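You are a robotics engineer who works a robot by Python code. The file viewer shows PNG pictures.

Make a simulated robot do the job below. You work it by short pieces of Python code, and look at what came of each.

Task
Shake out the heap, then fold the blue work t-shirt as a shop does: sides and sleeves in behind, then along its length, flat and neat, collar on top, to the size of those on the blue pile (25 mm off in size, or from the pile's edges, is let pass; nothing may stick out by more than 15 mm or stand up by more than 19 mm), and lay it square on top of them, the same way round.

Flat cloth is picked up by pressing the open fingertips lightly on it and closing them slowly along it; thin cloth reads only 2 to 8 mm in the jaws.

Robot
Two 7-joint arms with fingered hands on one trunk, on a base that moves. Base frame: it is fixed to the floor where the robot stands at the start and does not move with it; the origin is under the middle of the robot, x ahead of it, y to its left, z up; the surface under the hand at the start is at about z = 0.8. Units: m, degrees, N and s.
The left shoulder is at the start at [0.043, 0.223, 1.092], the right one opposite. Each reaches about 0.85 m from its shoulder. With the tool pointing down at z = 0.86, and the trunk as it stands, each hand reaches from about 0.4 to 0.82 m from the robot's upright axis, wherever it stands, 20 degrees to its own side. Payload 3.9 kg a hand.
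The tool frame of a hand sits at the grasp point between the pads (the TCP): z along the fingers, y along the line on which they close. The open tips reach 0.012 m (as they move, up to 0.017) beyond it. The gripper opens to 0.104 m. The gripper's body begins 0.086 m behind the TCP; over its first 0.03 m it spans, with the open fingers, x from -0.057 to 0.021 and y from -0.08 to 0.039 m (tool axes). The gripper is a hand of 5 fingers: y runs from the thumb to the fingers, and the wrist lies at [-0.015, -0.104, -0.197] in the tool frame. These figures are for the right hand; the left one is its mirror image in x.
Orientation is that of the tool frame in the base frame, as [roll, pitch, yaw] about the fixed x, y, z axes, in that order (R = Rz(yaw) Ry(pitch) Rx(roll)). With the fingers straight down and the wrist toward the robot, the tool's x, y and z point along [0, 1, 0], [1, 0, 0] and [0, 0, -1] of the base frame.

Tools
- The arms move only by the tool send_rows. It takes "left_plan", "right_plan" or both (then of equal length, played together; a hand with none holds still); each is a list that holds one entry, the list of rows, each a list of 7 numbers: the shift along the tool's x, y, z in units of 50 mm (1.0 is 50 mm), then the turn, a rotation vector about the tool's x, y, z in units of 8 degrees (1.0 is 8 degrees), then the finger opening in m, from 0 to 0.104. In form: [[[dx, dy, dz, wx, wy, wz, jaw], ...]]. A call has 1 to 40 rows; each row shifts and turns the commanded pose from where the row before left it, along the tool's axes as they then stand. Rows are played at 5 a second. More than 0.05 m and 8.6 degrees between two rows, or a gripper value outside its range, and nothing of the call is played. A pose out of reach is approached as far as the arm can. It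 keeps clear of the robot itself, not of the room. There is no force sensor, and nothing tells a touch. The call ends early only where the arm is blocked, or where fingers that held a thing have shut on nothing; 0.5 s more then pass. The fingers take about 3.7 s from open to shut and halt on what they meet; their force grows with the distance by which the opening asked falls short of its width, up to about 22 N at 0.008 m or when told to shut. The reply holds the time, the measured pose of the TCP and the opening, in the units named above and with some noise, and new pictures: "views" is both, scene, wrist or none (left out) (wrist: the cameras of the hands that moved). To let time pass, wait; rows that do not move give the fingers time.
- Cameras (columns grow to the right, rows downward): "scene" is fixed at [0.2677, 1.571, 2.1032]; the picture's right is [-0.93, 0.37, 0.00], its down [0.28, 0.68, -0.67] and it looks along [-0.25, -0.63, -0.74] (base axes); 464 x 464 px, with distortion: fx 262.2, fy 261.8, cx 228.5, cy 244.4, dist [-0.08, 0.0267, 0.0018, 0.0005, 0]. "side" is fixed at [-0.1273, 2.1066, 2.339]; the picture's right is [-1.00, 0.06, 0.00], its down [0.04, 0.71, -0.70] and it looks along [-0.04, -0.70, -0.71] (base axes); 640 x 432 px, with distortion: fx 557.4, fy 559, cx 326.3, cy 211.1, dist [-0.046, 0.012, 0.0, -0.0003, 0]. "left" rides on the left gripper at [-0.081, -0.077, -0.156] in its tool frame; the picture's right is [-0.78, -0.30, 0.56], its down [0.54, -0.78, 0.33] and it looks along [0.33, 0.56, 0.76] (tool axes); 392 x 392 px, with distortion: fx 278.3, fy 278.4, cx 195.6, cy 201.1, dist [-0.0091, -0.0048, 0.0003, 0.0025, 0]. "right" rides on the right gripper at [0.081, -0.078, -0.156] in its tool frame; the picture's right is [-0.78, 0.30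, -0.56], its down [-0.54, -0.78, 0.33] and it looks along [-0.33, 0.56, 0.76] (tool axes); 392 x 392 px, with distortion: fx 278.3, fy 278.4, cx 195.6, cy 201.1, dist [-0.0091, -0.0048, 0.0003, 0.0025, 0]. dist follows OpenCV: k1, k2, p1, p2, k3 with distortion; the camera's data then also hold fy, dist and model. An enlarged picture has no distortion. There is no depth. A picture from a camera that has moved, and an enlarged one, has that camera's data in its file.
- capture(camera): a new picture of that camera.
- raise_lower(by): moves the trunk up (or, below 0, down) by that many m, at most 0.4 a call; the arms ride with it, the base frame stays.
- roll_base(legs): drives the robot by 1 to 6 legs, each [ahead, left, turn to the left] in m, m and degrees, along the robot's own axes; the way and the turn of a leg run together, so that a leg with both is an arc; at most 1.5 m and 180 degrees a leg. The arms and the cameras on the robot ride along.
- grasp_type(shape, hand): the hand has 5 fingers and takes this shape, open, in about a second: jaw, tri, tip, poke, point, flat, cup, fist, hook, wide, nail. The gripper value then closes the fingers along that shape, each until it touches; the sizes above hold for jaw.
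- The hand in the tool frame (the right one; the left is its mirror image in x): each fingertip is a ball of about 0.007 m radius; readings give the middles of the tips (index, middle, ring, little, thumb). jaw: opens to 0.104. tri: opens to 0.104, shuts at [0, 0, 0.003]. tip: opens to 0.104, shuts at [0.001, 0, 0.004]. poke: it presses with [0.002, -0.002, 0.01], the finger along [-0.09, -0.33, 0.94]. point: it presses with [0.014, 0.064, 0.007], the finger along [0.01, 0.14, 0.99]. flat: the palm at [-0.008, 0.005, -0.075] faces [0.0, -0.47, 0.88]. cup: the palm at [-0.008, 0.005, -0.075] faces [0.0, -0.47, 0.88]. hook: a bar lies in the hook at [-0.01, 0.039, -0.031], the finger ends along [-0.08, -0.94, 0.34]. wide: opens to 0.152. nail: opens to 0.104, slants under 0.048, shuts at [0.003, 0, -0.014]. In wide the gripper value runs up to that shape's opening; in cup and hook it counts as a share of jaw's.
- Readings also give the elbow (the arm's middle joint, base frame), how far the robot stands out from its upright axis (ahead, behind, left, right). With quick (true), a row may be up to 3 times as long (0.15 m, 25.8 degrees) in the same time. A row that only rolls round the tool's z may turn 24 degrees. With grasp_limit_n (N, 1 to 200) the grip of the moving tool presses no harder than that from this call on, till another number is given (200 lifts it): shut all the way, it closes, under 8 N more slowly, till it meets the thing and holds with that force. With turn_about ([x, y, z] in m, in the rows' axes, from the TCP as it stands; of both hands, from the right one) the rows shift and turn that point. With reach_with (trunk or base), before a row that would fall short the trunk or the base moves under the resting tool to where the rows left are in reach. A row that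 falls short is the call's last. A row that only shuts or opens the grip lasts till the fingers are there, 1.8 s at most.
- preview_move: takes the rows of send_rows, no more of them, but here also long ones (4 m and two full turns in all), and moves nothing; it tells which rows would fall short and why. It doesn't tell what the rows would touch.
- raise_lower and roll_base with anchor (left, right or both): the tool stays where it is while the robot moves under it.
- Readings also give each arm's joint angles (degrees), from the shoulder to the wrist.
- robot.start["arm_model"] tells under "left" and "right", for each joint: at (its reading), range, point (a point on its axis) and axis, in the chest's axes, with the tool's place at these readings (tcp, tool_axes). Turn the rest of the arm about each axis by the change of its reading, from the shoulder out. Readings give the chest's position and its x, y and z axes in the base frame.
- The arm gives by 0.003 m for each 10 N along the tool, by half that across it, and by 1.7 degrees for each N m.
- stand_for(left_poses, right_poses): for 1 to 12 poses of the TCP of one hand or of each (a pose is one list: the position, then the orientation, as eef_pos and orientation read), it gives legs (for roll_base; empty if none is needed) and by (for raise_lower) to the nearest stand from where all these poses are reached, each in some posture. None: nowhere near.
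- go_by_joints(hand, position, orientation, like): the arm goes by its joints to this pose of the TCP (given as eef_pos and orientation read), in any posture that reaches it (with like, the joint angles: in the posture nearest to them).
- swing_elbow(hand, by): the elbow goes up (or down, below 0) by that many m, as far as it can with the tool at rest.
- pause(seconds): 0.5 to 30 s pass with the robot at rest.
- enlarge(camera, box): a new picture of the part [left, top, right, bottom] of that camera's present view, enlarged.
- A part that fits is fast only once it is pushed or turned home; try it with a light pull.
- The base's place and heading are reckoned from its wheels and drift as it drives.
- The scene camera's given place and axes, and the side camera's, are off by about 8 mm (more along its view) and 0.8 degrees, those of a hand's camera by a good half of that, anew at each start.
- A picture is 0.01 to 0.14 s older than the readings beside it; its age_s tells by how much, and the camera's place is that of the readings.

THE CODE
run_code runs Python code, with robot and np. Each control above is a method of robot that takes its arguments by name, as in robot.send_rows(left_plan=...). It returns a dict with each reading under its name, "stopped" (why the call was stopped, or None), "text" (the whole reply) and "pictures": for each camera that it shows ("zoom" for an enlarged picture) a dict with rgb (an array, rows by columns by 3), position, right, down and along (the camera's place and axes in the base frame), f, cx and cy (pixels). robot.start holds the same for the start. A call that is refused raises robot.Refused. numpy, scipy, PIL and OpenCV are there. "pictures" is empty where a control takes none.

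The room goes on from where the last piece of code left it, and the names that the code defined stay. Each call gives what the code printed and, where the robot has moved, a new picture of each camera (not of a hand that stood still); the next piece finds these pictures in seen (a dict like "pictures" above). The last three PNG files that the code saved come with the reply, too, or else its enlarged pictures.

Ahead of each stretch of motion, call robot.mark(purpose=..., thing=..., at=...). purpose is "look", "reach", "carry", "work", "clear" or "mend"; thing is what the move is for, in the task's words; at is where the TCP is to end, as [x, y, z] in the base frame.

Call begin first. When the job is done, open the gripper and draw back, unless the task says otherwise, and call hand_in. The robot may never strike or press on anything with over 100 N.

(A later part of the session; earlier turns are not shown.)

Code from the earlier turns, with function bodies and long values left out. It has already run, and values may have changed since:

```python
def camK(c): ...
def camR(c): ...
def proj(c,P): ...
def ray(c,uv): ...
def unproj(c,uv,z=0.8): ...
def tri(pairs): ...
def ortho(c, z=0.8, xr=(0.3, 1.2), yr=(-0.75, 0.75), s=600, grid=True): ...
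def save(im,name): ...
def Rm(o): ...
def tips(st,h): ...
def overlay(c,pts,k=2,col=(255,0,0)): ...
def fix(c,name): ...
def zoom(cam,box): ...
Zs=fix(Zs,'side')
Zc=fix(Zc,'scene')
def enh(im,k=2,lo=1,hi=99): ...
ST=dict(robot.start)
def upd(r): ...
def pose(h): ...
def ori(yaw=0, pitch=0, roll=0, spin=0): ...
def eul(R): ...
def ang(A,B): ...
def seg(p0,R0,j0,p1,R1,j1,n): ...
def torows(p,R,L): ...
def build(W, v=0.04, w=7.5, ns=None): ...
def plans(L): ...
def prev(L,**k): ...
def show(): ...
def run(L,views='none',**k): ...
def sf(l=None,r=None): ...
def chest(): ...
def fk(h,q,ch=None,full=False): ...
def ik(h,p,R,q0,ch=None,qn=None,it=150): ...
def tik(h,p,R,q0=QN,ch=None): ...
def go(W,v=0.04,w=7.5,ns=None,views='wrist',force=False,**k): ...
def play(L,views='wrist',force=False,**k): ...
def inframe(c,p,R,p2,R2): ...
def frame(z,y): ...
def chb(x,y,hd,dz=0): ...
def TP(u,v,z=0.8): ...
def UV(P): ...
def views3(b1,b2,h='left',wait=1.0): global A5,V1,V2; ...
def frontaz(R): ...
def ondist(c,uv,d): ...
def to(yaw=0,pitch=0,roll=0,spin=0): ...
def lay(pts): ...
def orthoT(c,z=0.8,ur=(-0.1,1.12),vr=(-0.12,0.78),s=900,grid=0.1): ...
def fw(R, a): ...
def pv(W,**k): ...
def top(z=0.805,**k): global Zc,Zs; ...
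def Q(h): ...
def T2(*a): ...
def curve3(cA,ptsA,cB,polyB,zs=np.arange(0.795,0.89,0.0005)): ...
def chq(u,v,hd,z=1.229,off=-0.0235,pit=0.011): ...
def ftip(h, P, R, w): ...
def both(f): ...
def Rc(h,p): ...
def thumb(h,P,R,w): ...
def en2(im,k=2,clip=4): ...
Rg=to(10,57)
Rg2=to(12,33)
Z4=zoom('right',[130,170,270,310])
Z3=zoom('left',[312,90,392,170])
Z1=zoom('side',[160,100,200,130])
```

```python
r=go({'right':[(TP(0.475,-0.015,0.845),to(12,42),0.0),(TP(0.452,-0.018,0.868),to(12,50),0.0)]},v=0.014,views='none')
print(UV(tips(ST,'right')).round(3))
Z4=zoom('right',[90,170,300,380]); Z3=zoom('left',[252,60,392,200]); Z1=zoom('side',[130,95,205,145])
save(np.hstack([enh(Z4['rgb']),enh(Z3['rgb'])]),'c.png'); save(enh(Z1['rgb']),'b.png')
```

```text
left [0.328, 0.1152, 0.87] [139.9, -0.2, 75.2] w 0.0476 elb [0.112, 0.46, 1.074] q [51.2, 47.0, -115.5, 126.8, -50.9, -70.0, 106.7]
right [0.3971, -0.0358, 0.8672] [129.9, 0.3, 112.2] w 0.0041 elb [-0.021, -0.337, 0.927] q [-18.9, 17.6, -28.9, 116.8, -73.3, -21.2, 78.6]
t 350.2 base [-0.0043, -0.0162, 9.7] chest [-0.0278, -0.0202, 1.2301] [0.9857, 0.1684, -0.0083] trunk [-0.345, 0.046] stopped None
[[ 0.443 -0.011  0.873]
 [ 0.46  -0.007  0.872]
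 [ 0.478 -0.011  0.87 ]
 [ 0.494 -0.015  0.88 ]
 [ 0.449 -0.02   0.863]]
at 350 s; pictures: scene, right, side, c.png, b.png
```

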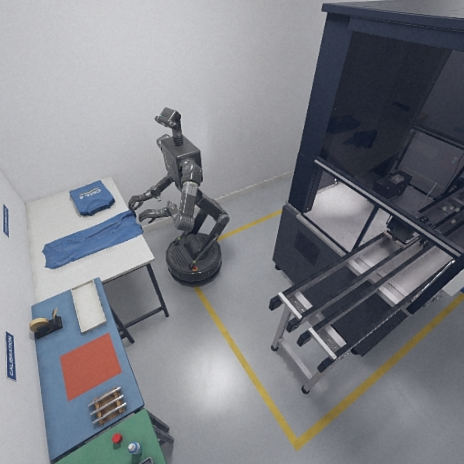

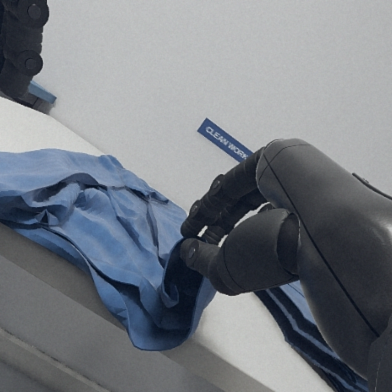

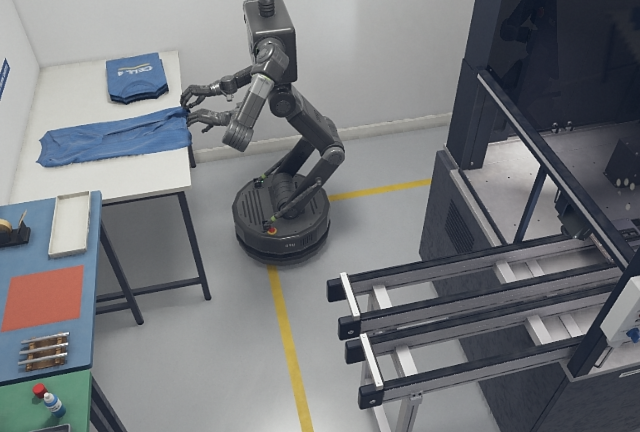

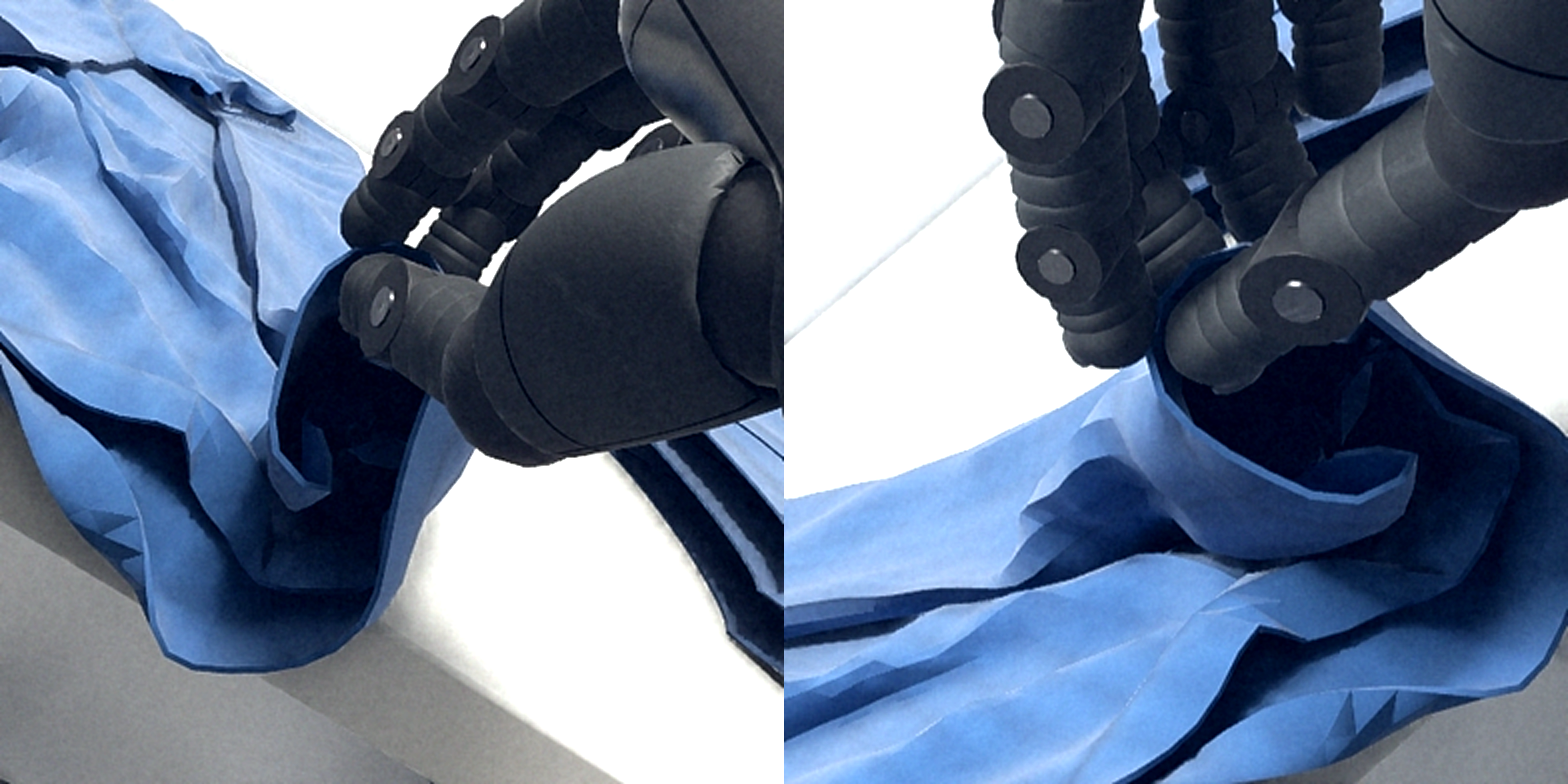

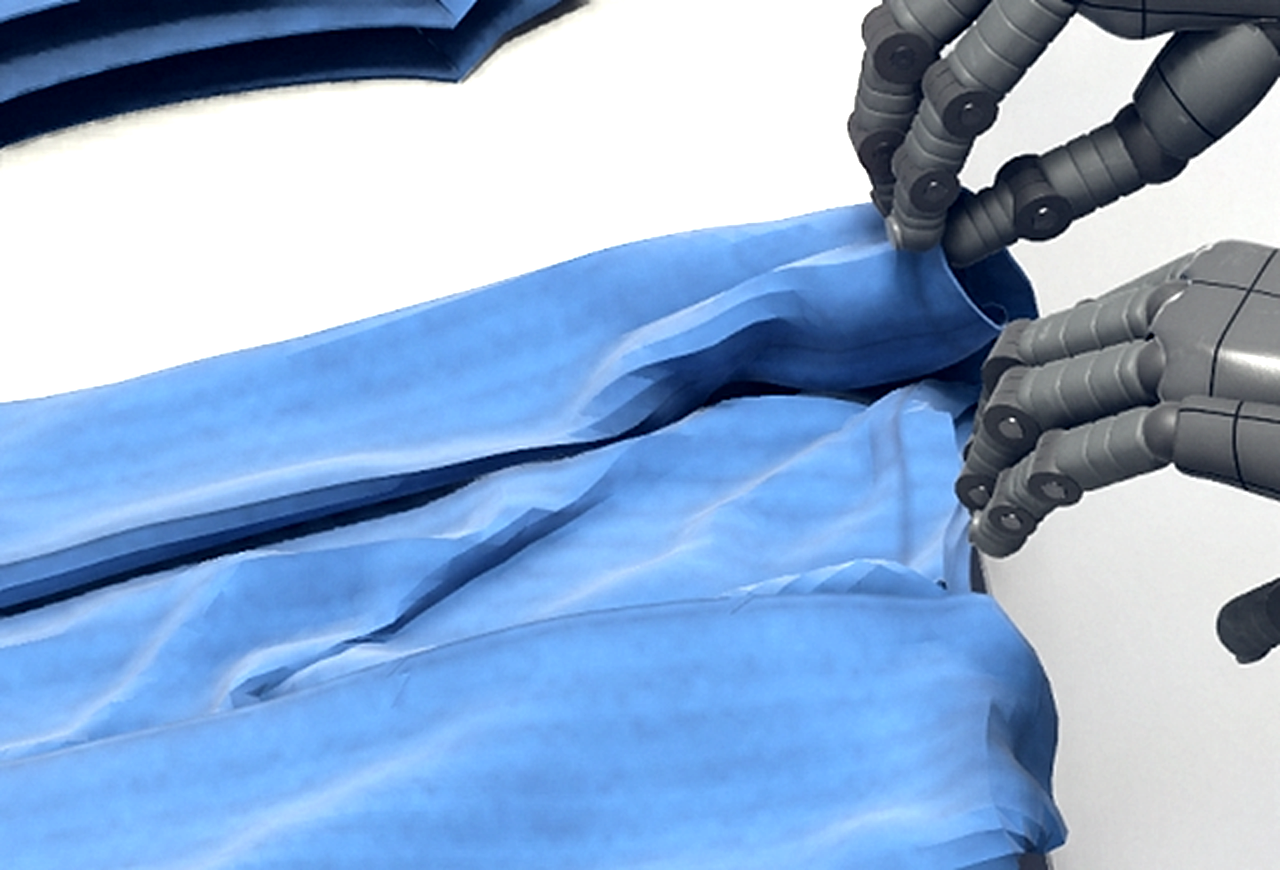

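```python
Rg=to(12,58)
Pt=TP(0.449,-0.006,0.841)
r=go({'right':[thumb('right',Pt,Rg,0.0),thumb('right',Pt+(TP(0,0.004,0)-TP(0,0,0)),Rg,0.02)]},v=0.01,ns=[None,5],views='none')
print(UV(tips(ST,'right')).round(3))
Z4=zoom('right',[90,170,300,380]); Z3=zoom('left',[252,60,392,200]); Z1=zoom('side',[130,95,205,145])
save(np.hstack([enh(Z4['rgb']),enh(Z3['rgb'])]),'c.png'); save(enh(Z1['rgb']),'b.png')
```

```text
left [0.3284, 0.1153, 0.87] [139.9, -0.2, 75.2] w 0.0476 elb [0.112, 0.46, 1.074] q [51.2, 47.0, -115.5, 126.7, -50.9, -70.0, 106.7]
right [0.42, -0.0275, 0.8582] [122.2, -0.3, 112.1] w 0.0186 elb [0.0, -0.329, 0.921] q [-14.6, 16.8, -30.5, 106.7, -108.1, -23.1, 114.7]
t 352.3 base [-0.0043, -0.0162, 9.7] chest [-0.0275, -0.0202, 1.2304] [0.9857, 0.1684, -0.0085] trunk [-0.345, 0.046] stopped None
[[ 0.439  0.017  0.87 ]
 [ 0.456  0.02   0.87 ]
 [ 0.473  0.02   0.871]
 [ 0.49   0.014  0.88 ]
 [ 0.449 -0.002  0.841]]
at 352 s; pictures: scene, right, side, c.png, b.png
```

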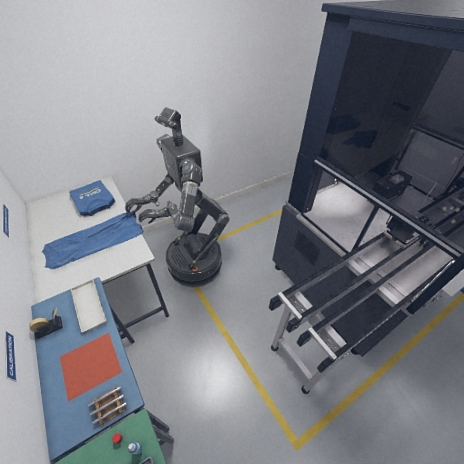

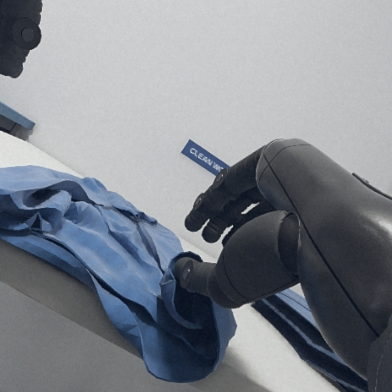

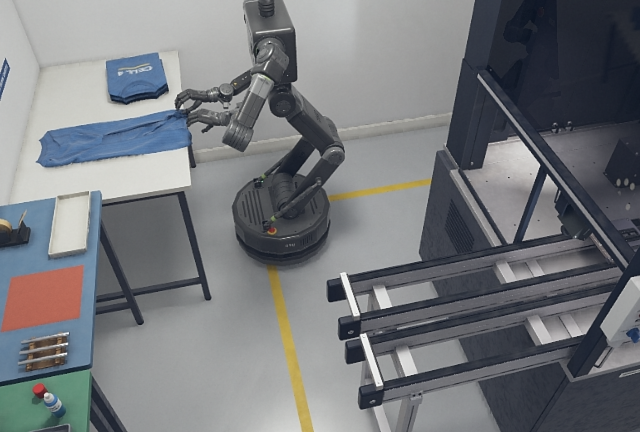

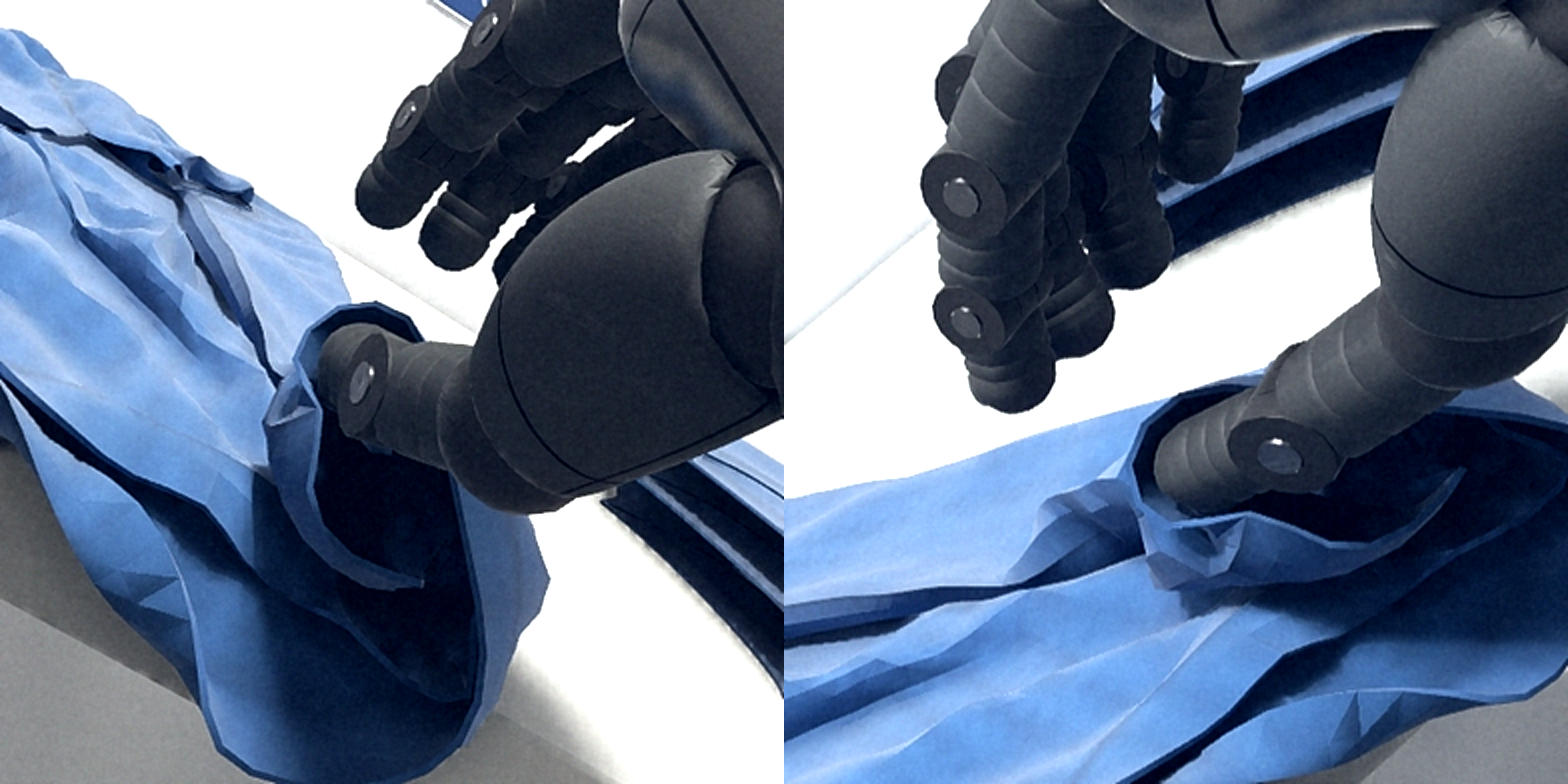

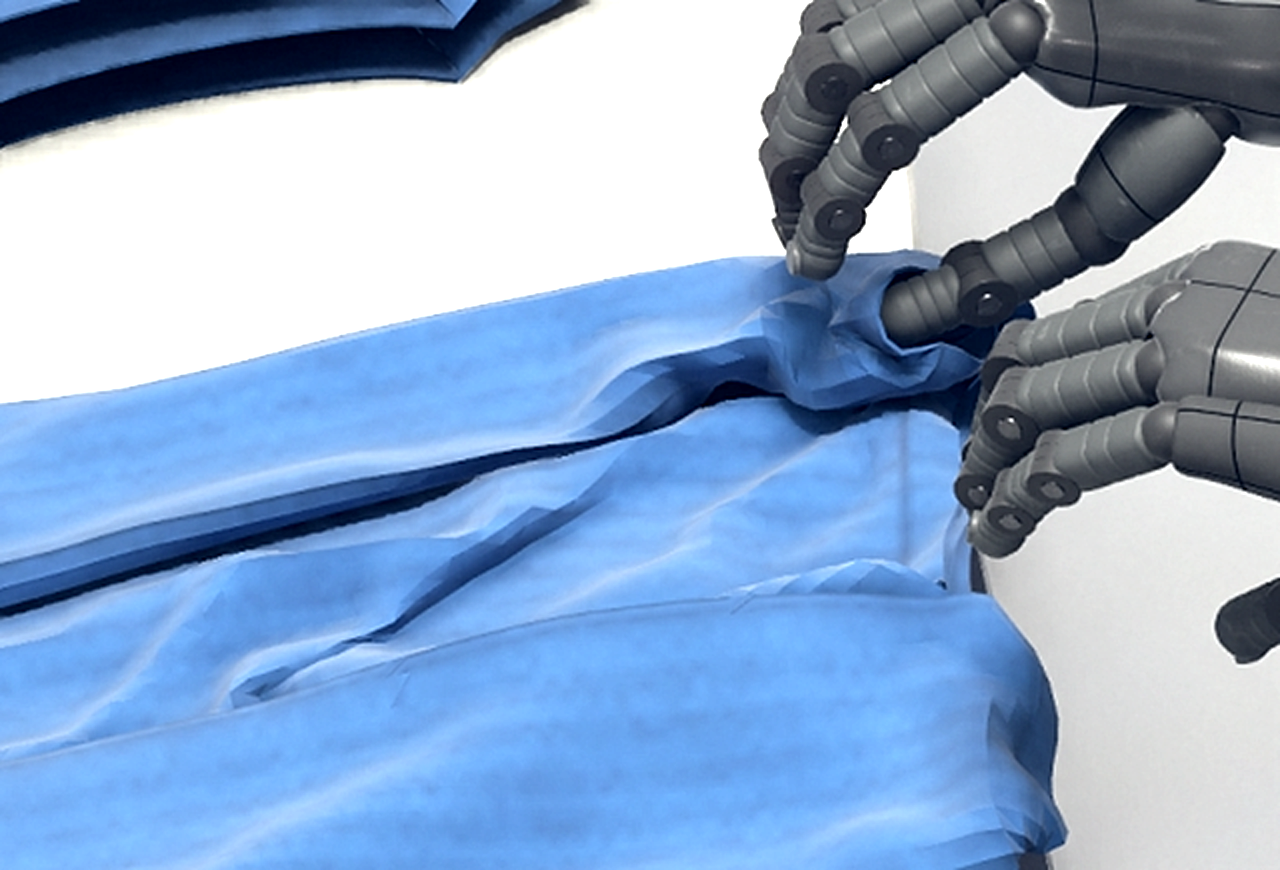

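```python
Rg=to(14,58)
r=go({'right':[thumb('right',TP(0.441,-0.009,0.829),Rg,0.02),thumb('right',TP(0.412,-0.011,0.826),Rg,0.02)]},v=0.008,views='none')
print(UV(tips(ST,'right')).round(3))
Z4=zoom('right',[90,170,300,380]); Z3=zoom('left',[252,60,392,200]); Z1=zoom('side',[130,95,205,145])
save(np.hstack([enh(Z4['rgb']),enh(Z3['rgb'])]),'c.png'); save(enh(Z1['rgb']),'b.png')
```

```text
left [0.3283, 0.1154, 0.8699] [139.9, -0.2, 75.2] w 0.0476 elb [0.112, 0.46, 1.074] q [51.2, 46.9, -115.5, 126.7, -50.9, -70.0, 106.7]
right [0.4039, 0.0079, 0.8424] [121.7, 0.1, 114.2] w 0.0188 elb [0.01, -0.319, 0.916] q [-12.2, 15.7, -36.9, 102.2, -112.4, -27.5, 117.3]
t 354.2 base [-0.0043, -0.0162, 9.7] chest [-0.0275, -0.02, 1.2304] [0.9857, 0.1684, -0.0085] trunk [-0.345, 0.046] stopped None
[[ 0.401  0.006  0.855]
 [ 0.417  0.011  0.854]
 [ 0.435  0.012  0.856]
 [ 0.452  0.006  0.865]
 [ 0.411 -0.011  0.825]]
at 354 s; pictures: scene, right, side, c.png, b.png
```

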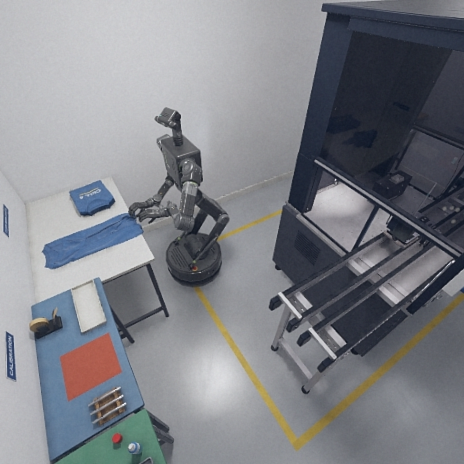

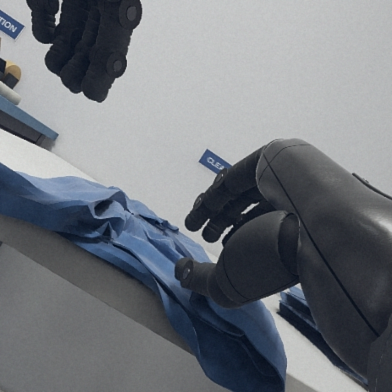

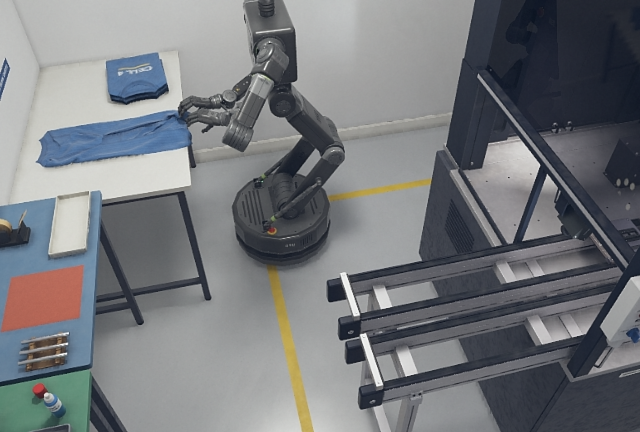

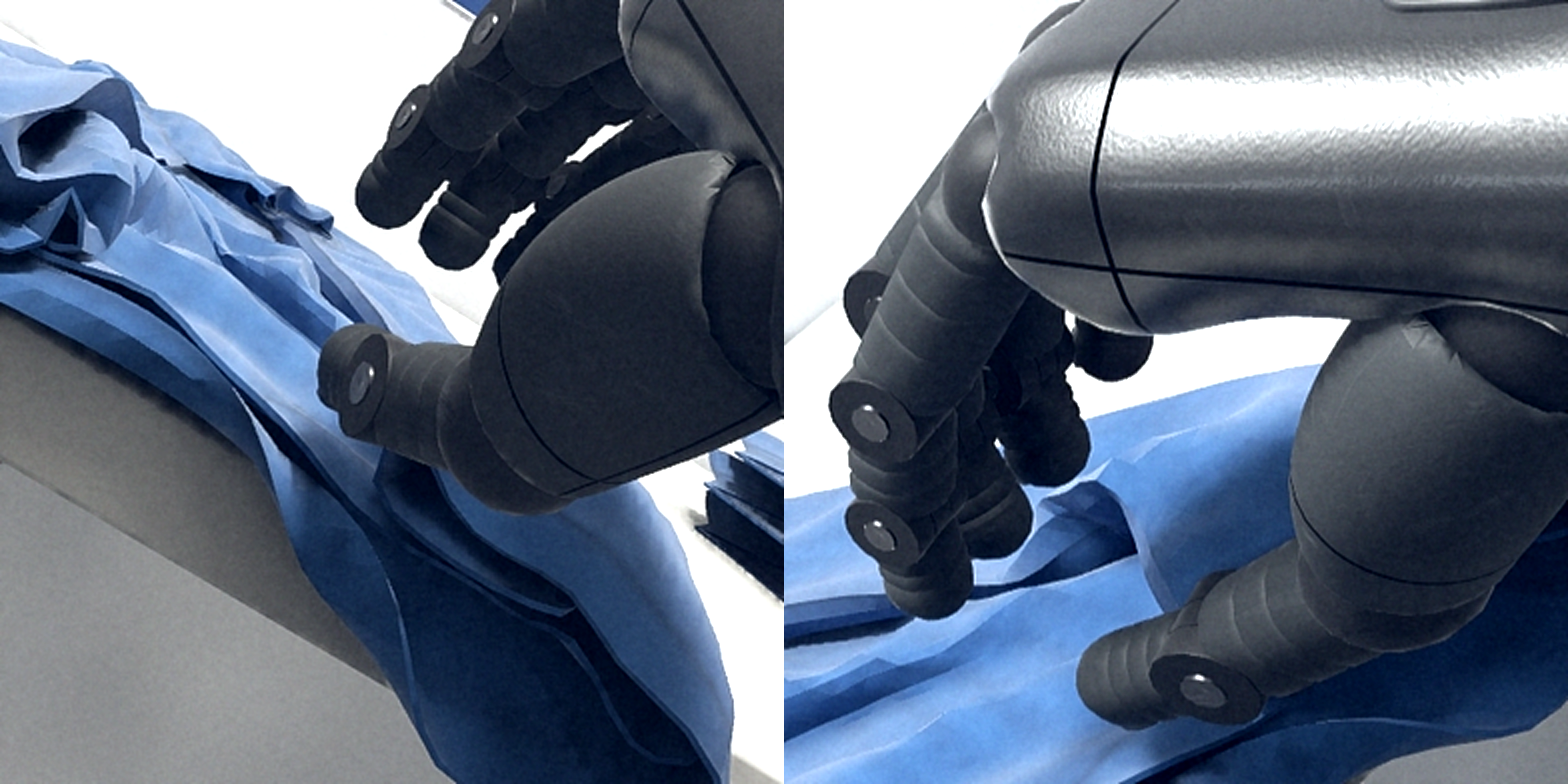

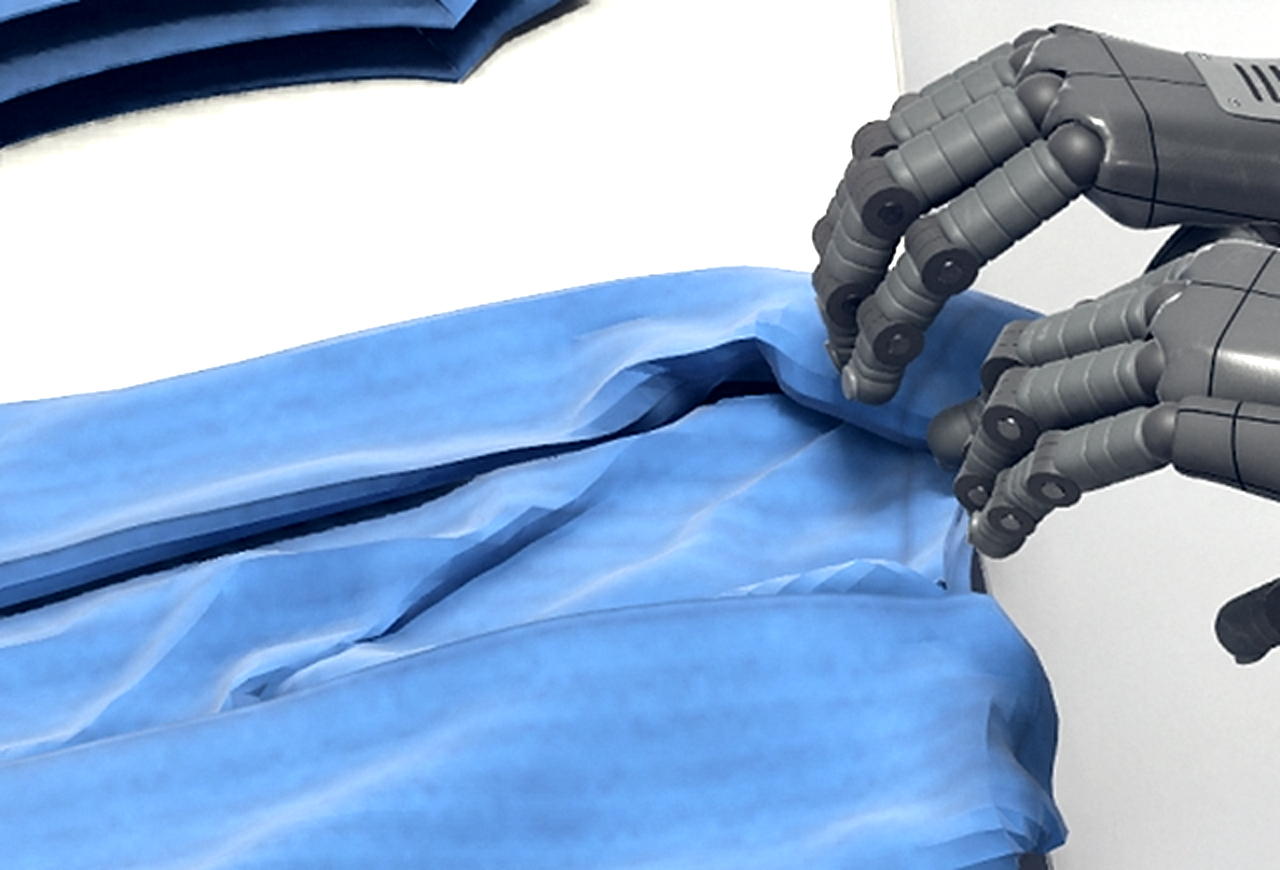

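```python
robot.mark(purpose='reach',thing='hem of the blue work t-shirt',at=list(map(float,TP(0.48,-0.06,0.875))))
r=go({'right':[(TP(0.42,-0.02,0.875),to(16,48),0.04),(TP(0.485,0.02,0.885),to(20,38),0.07)],'left':[(TP(0.28,-0.04,0.88),to(-22,38),0.06),(TP(0.265,0.02,0.885),to(-20,38),0.07)]},v=0.03,views='none')
r=upd(robot.roll_base(legs=[[-0.10,0,0]])); show()
top()
L=robot.capture(camera='left')['pictures']['left']; Rr=robot.capture(camera='right')['pictures']['right']
save(np.hstack([enh(L['rgb']),enh(Rr['rgb'])]),'c.png')
save(np.hstack([orthoT(Zs,0.81,ur=(0,0.8),vr=(-0.1,0.72),s=850),orthoT(Zc,0.81,ur=(0,0.8),vr=(-0.1,0.72),s=850)]),'a.png')
```

```text
left [0.403, 0.1544, 0.8847] [142.2, 0.2, 80.3] w 0.07 elb [0.126, 0.468, 1.103] q [58.4, 48.5, -109.2, 121.7, -37.4, -62.9, 107.3]
right [0.4413, -0.0628, 0.8853] [142.3, -0.2, 120.1] w 0.071 elb [0.11, -0.434, 0.978] q [2.8, 41.4, -40.4, 121.8, -24.4, -34.4, 59.8]
t 356.1 base [-0.0043, -0.0162, 9.7] chest [-0.027, -0.0206, 1.2309] [0.9857, 0.1684, -0.0087] trunk [-0.345, 0.046] stopped None
left [0.3056, 0.137, 0.8845] [142.2, 0.2, 80.2] w 0.0701 elb [0.028, 0.451, 1.102] q [58.3, 48.5, -109.2, 121.7, -37.5, -63.0, 107.3]
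right [0.3444, -0.0799, 0.8849] [142.3, -0.2, 120.0] w 0.0711 elb [0.012, -0.45, 0.977] q [2.8, 41.3, -40.4, 121.7, -24.6, -34.3, 59.8]
t 358.0 base [-0.0963, -0.0298, 9.6] chest [-0.124, -0.0373, 1.2309] [0.9859, 0.1673, -0.0092] trunk [-0.345, 0.046] stopped None
at 358 s; pictures: scene, right, left, side, b.png, c.png, a.png
```

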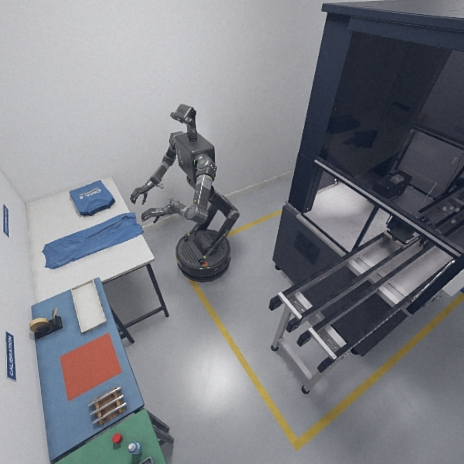

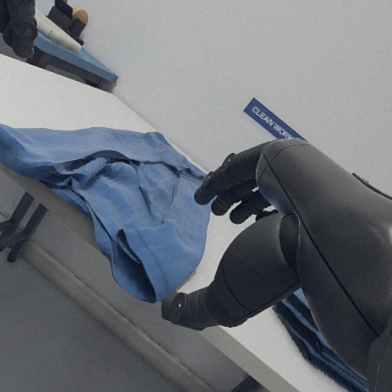

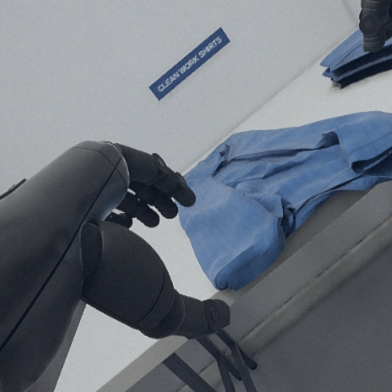

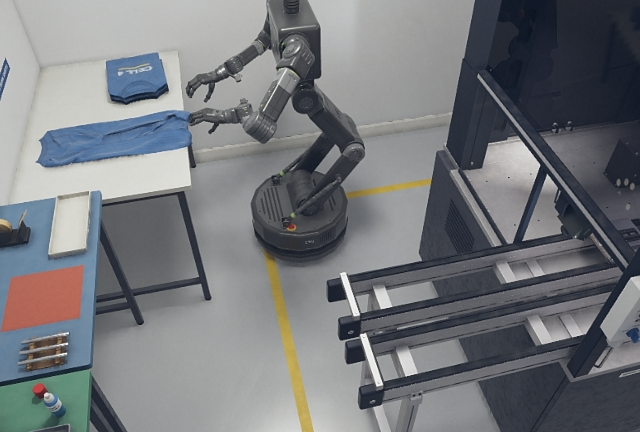

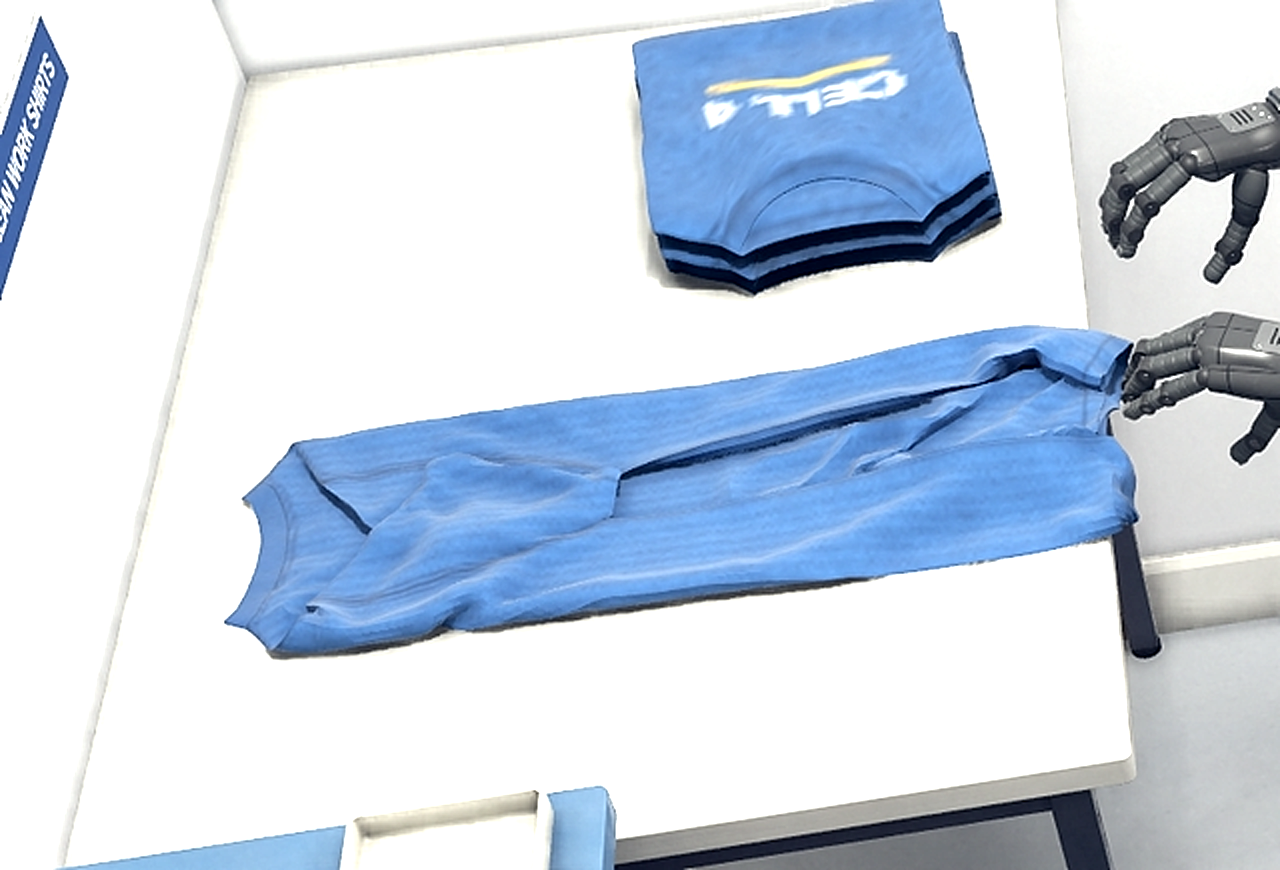

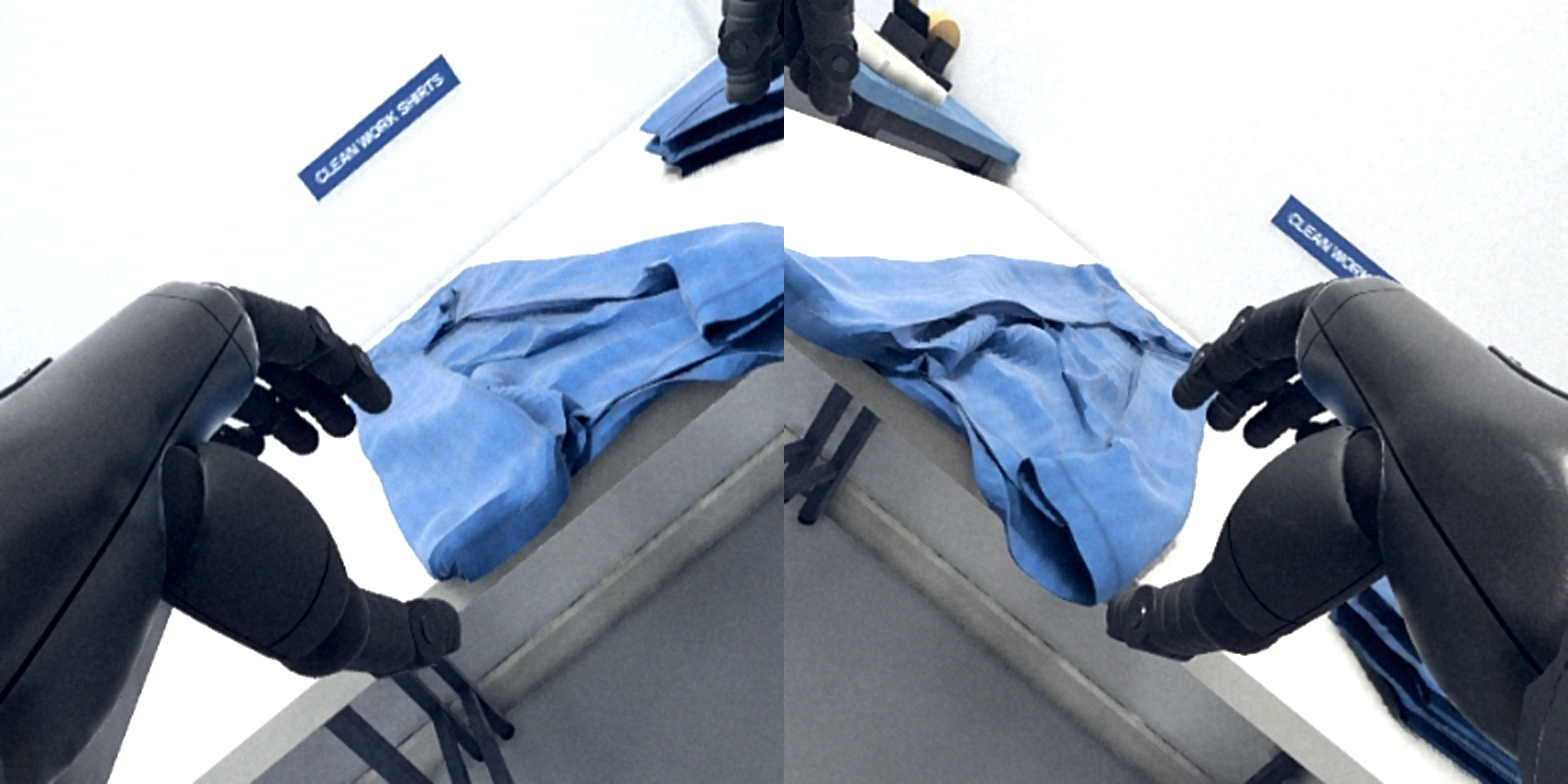

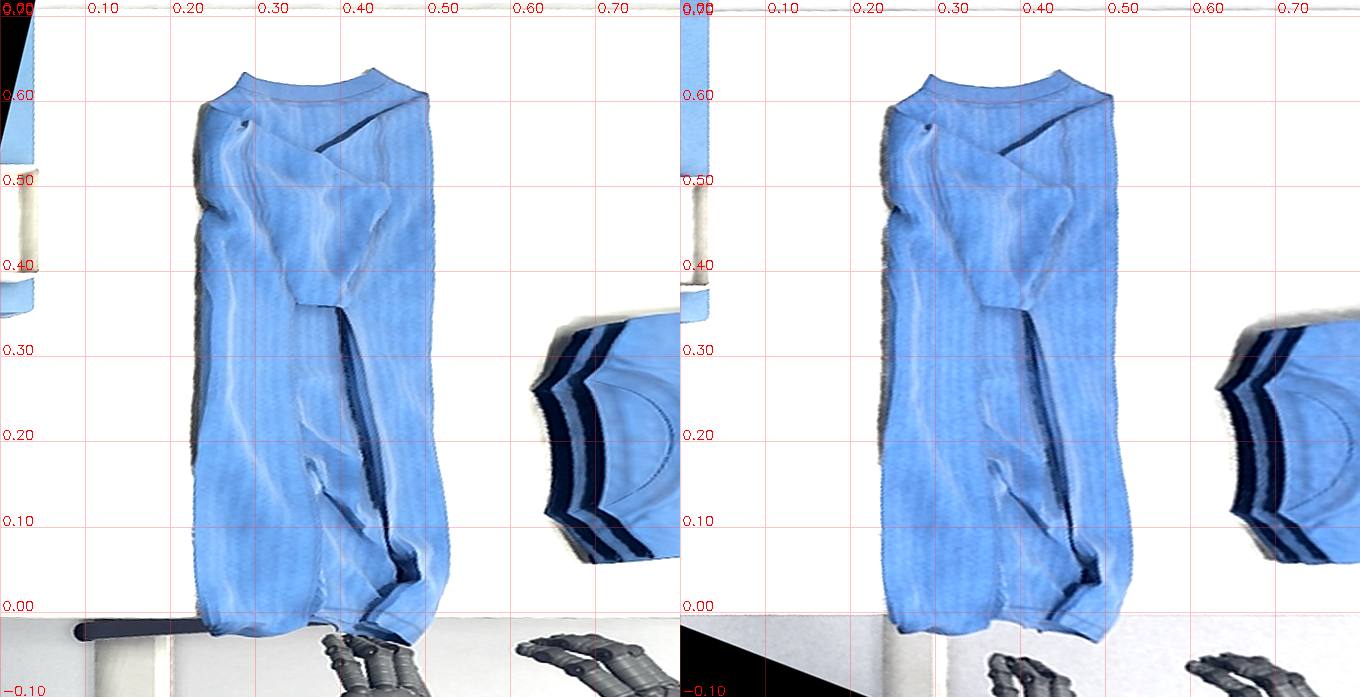

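```python
Z4=zoom('right',[85,195,215,325]); Z3=zoom('left',[302,105,392,195]); Z1=zoom('side',[155,97,205,132]); Z2=zoom('scene',[118,205,145,232])
save(np.hstack([enh(Z4['rgb']),enh(Z3['rgb'])]),'c.png'); save(enh(Z1['rgb']),'b.png'); save(enh(Z2['rgb']),'a.png')
```

```text
at 358 s; pictures: c.png, b.png, a.png
```

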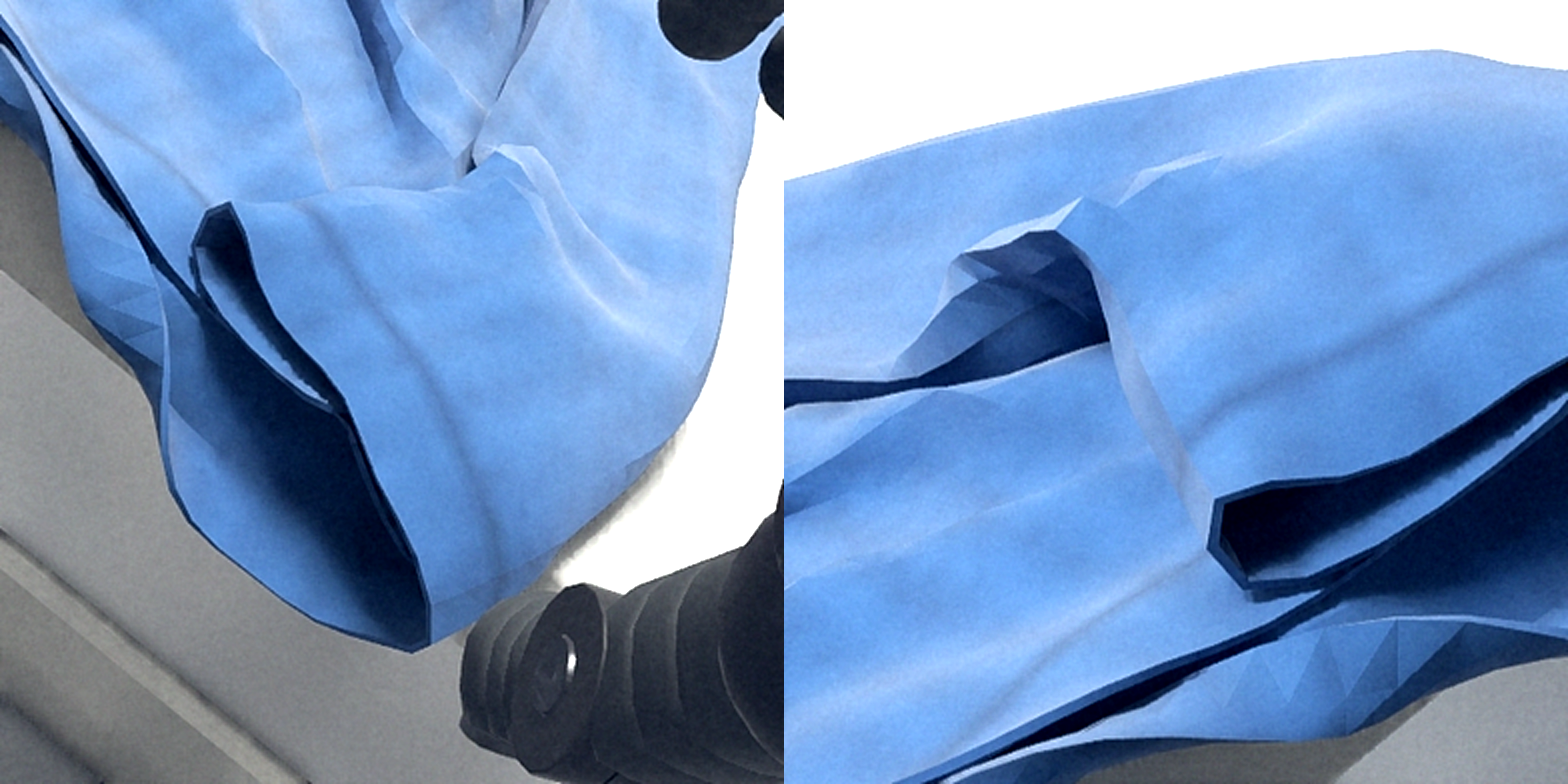

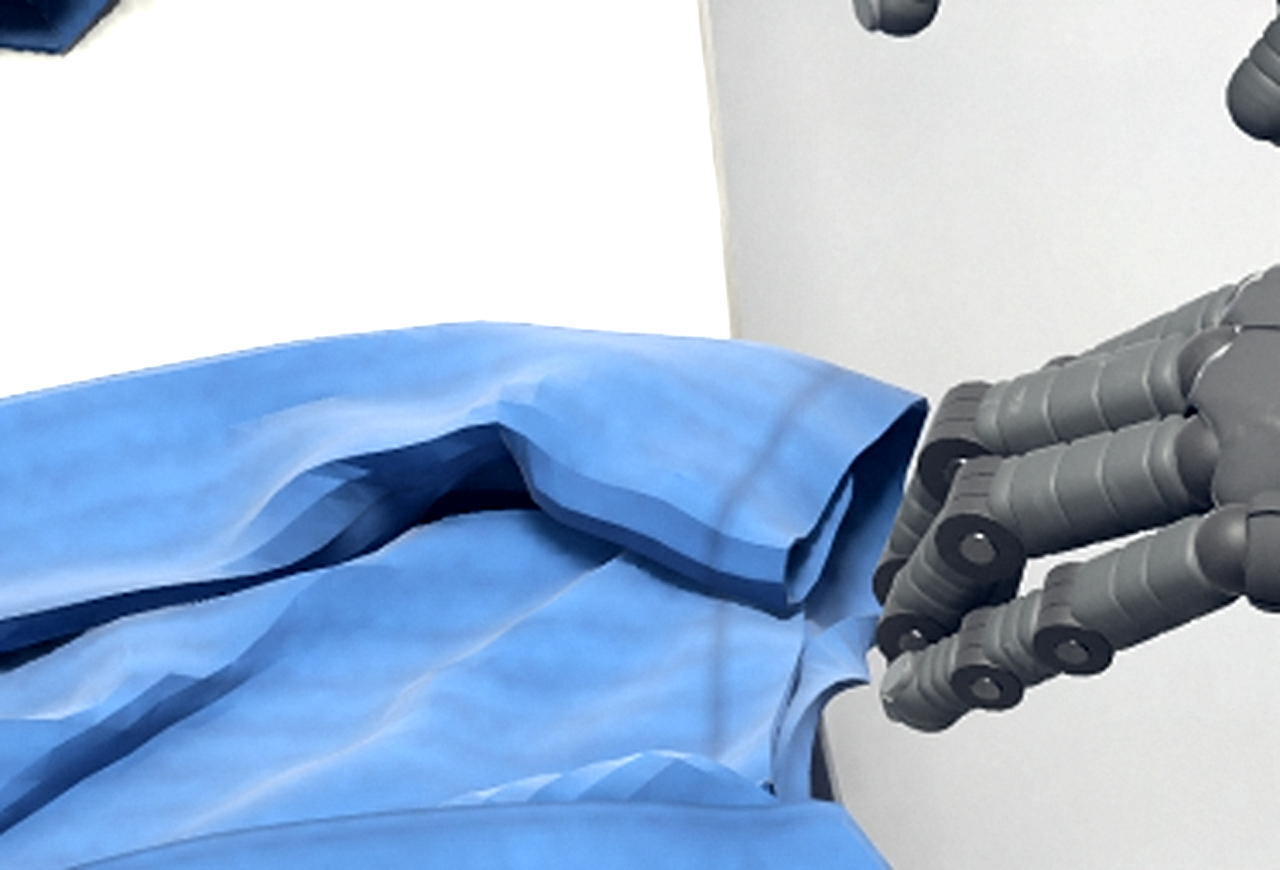

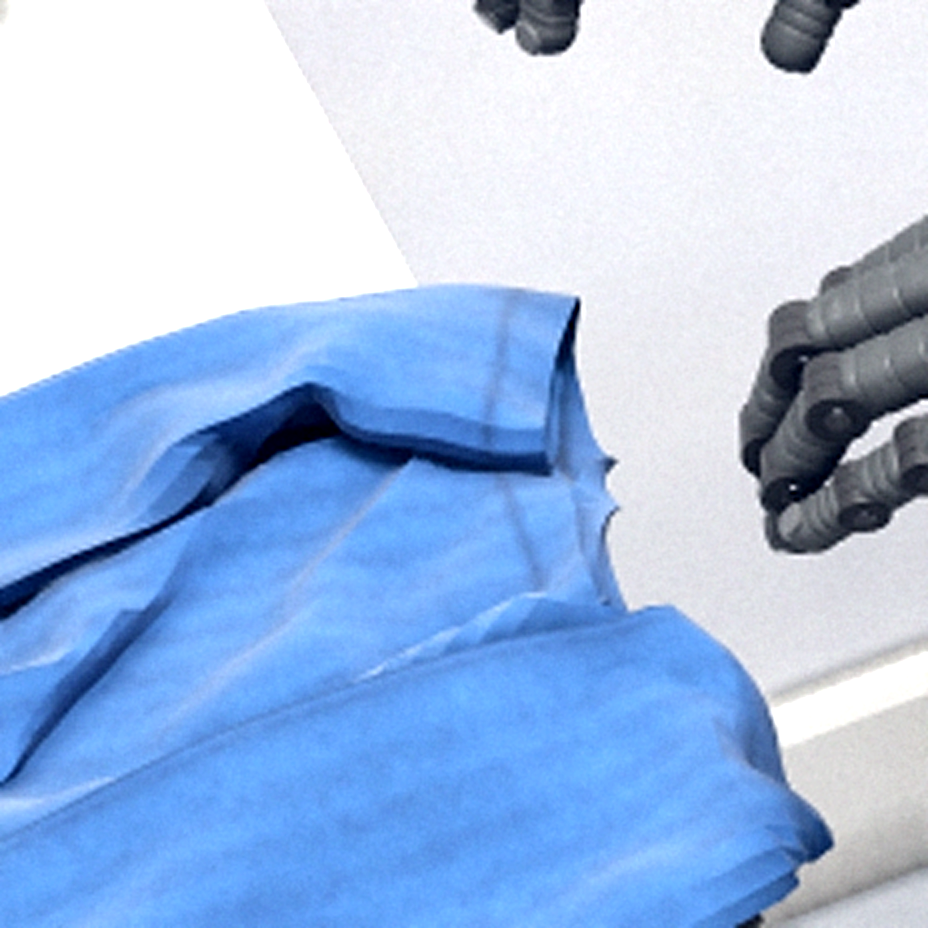

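```python
A=T2((Z4,(230,205)),(Z3,(478,482)),(Z1,(806,535)))
A=T2((Z4,(208,213)),(Z3,(434,500)),(Z1,(788,550)),(Z2,(545,428)))
B=T2((Z4,(195,248)),(Z3,(428,548)),(Z1,(785,582)),(Z2,(546,450)))
K=T2((Z4,(525,150)),(Z3,(298,200)),(Z1,(502,385)))
E=T2((Z4,(428,640)),(Z1,(925,400)),(Z2,(578,298)))
F=T2((Z4,(335,405)),(Z1,(850,475)))
G=T2((Z4,(205,295)),(Z3,(466,590)),(Z1,(795,605)))
print(UV(tips(ST,'right')).round(3))
```

```text
[ 0.427 -0.017  0.825] [array([-9.3,  7.6]), array([-8.6,  1.9]), array([-3.4, -8.2])]
[ 0.425 -0.013  0.823] [array([-0.8,  1.5]), array([-0.7,  4.8]), array([-4.3, -6.3]), array([2.8, 2. ])]
[ 0.425 -0.01   0.816] [array([-2.8, -3.1]), array([9.6, 3.6]), array([-5.5, -6.3]), array([1.7, 2.5])]
[0.456 0.033 0.845] [array([-7.9,  6. ]), array([-6. , -5.1]), array([-1.8, -4.4])]
[ 0.493 -0.039  0.805] [array([-5.6,  3.4]), array([-6. , -6.3]), array([2.7, 1.8])]
[ 0.459 -0.024  0.815] [array([-11.2,   4.5]), array([-5.7, -7.7])]
[ 0.429 -0.01   0.808] [array([-11.5,  -3.7]), array([16.4, -1. ]), array([-9.3, -5.8])]
[[ 0.467 -0.047  0.907]
 [ 0.483 -0.041  0.907]
 [ 0.501 -0.037  0.911]
 [ 0.517 -0.038  0.922]
 [ 0.496 -0.109  0.856]]
at 358 s; pictures: none, as the robot has not moved
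```

```python
robot.mark(purpose='mend',thing='right side of the blue work t-shirt (pull its seam straight)',at=list(map(float,TP(0.433,-0.005,0.82))))
Rg=to(-8,40)
r=go({'right':[thumb('right',TP(0.44,-0.05,0.84),Rg,0.035),thumb('right',TP(0.432,-0.024,0.826),Rg,0.03),thumb('right',TP(0.432,-0.021,0.8145),Rg,0.03),thumb('right',TP(0.433,-0.011,0.8145),Rg,0.03)]},v=[0.025,0.015,0.008,0.006],views='none')
print(UV(tips(ST,'right')).round(3))
Z4=zoom('right',[110,170,280,340]); Z3=zoom('left',[292,95,392,195]); Z1=zoom('side',[155,97,205,132])
save(np.hstack([enh(Z4['rgb']),enh(Z3['rgb'])]),'c.png'); save(enh(Z1['rgb']),'b.png')
```

```text
left [0.3058, 0.1378, 0.8844] [142.2, 0.2, 80.2] w 0.0701 elb [0.029, 0.451, 1.103] q [58.3, 48.5, -109.2, 121.6, -37.5, -62.9, 107.3]
right [0.4164, -0.0153, 0.832] [139.9, 0.3, 92.1] w 0.0293 elb [0.024, -0.277, 0.912] q [9.5, 9.1, -43.0, 94.1, -57.6, -53.3, 74.2]
t 361.2 base [-0.0961, -0.0298, 9.6] chest [-0.124, -0.0362, 1.2313] [0.9859, 0.1673, -0.0091] trunk [-0.345, 0.046] stopped None
[[ 0.432  0.024  0.843]
 [ 0.448  0.022  0.843]
 [ 0.465  0.017  0.846]
 [ 0.478  0.008  0.857]
 [ 0.432 -0.012  0.815]]
at 361 s; pictures: scene, right, side, c.png, b.png
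```

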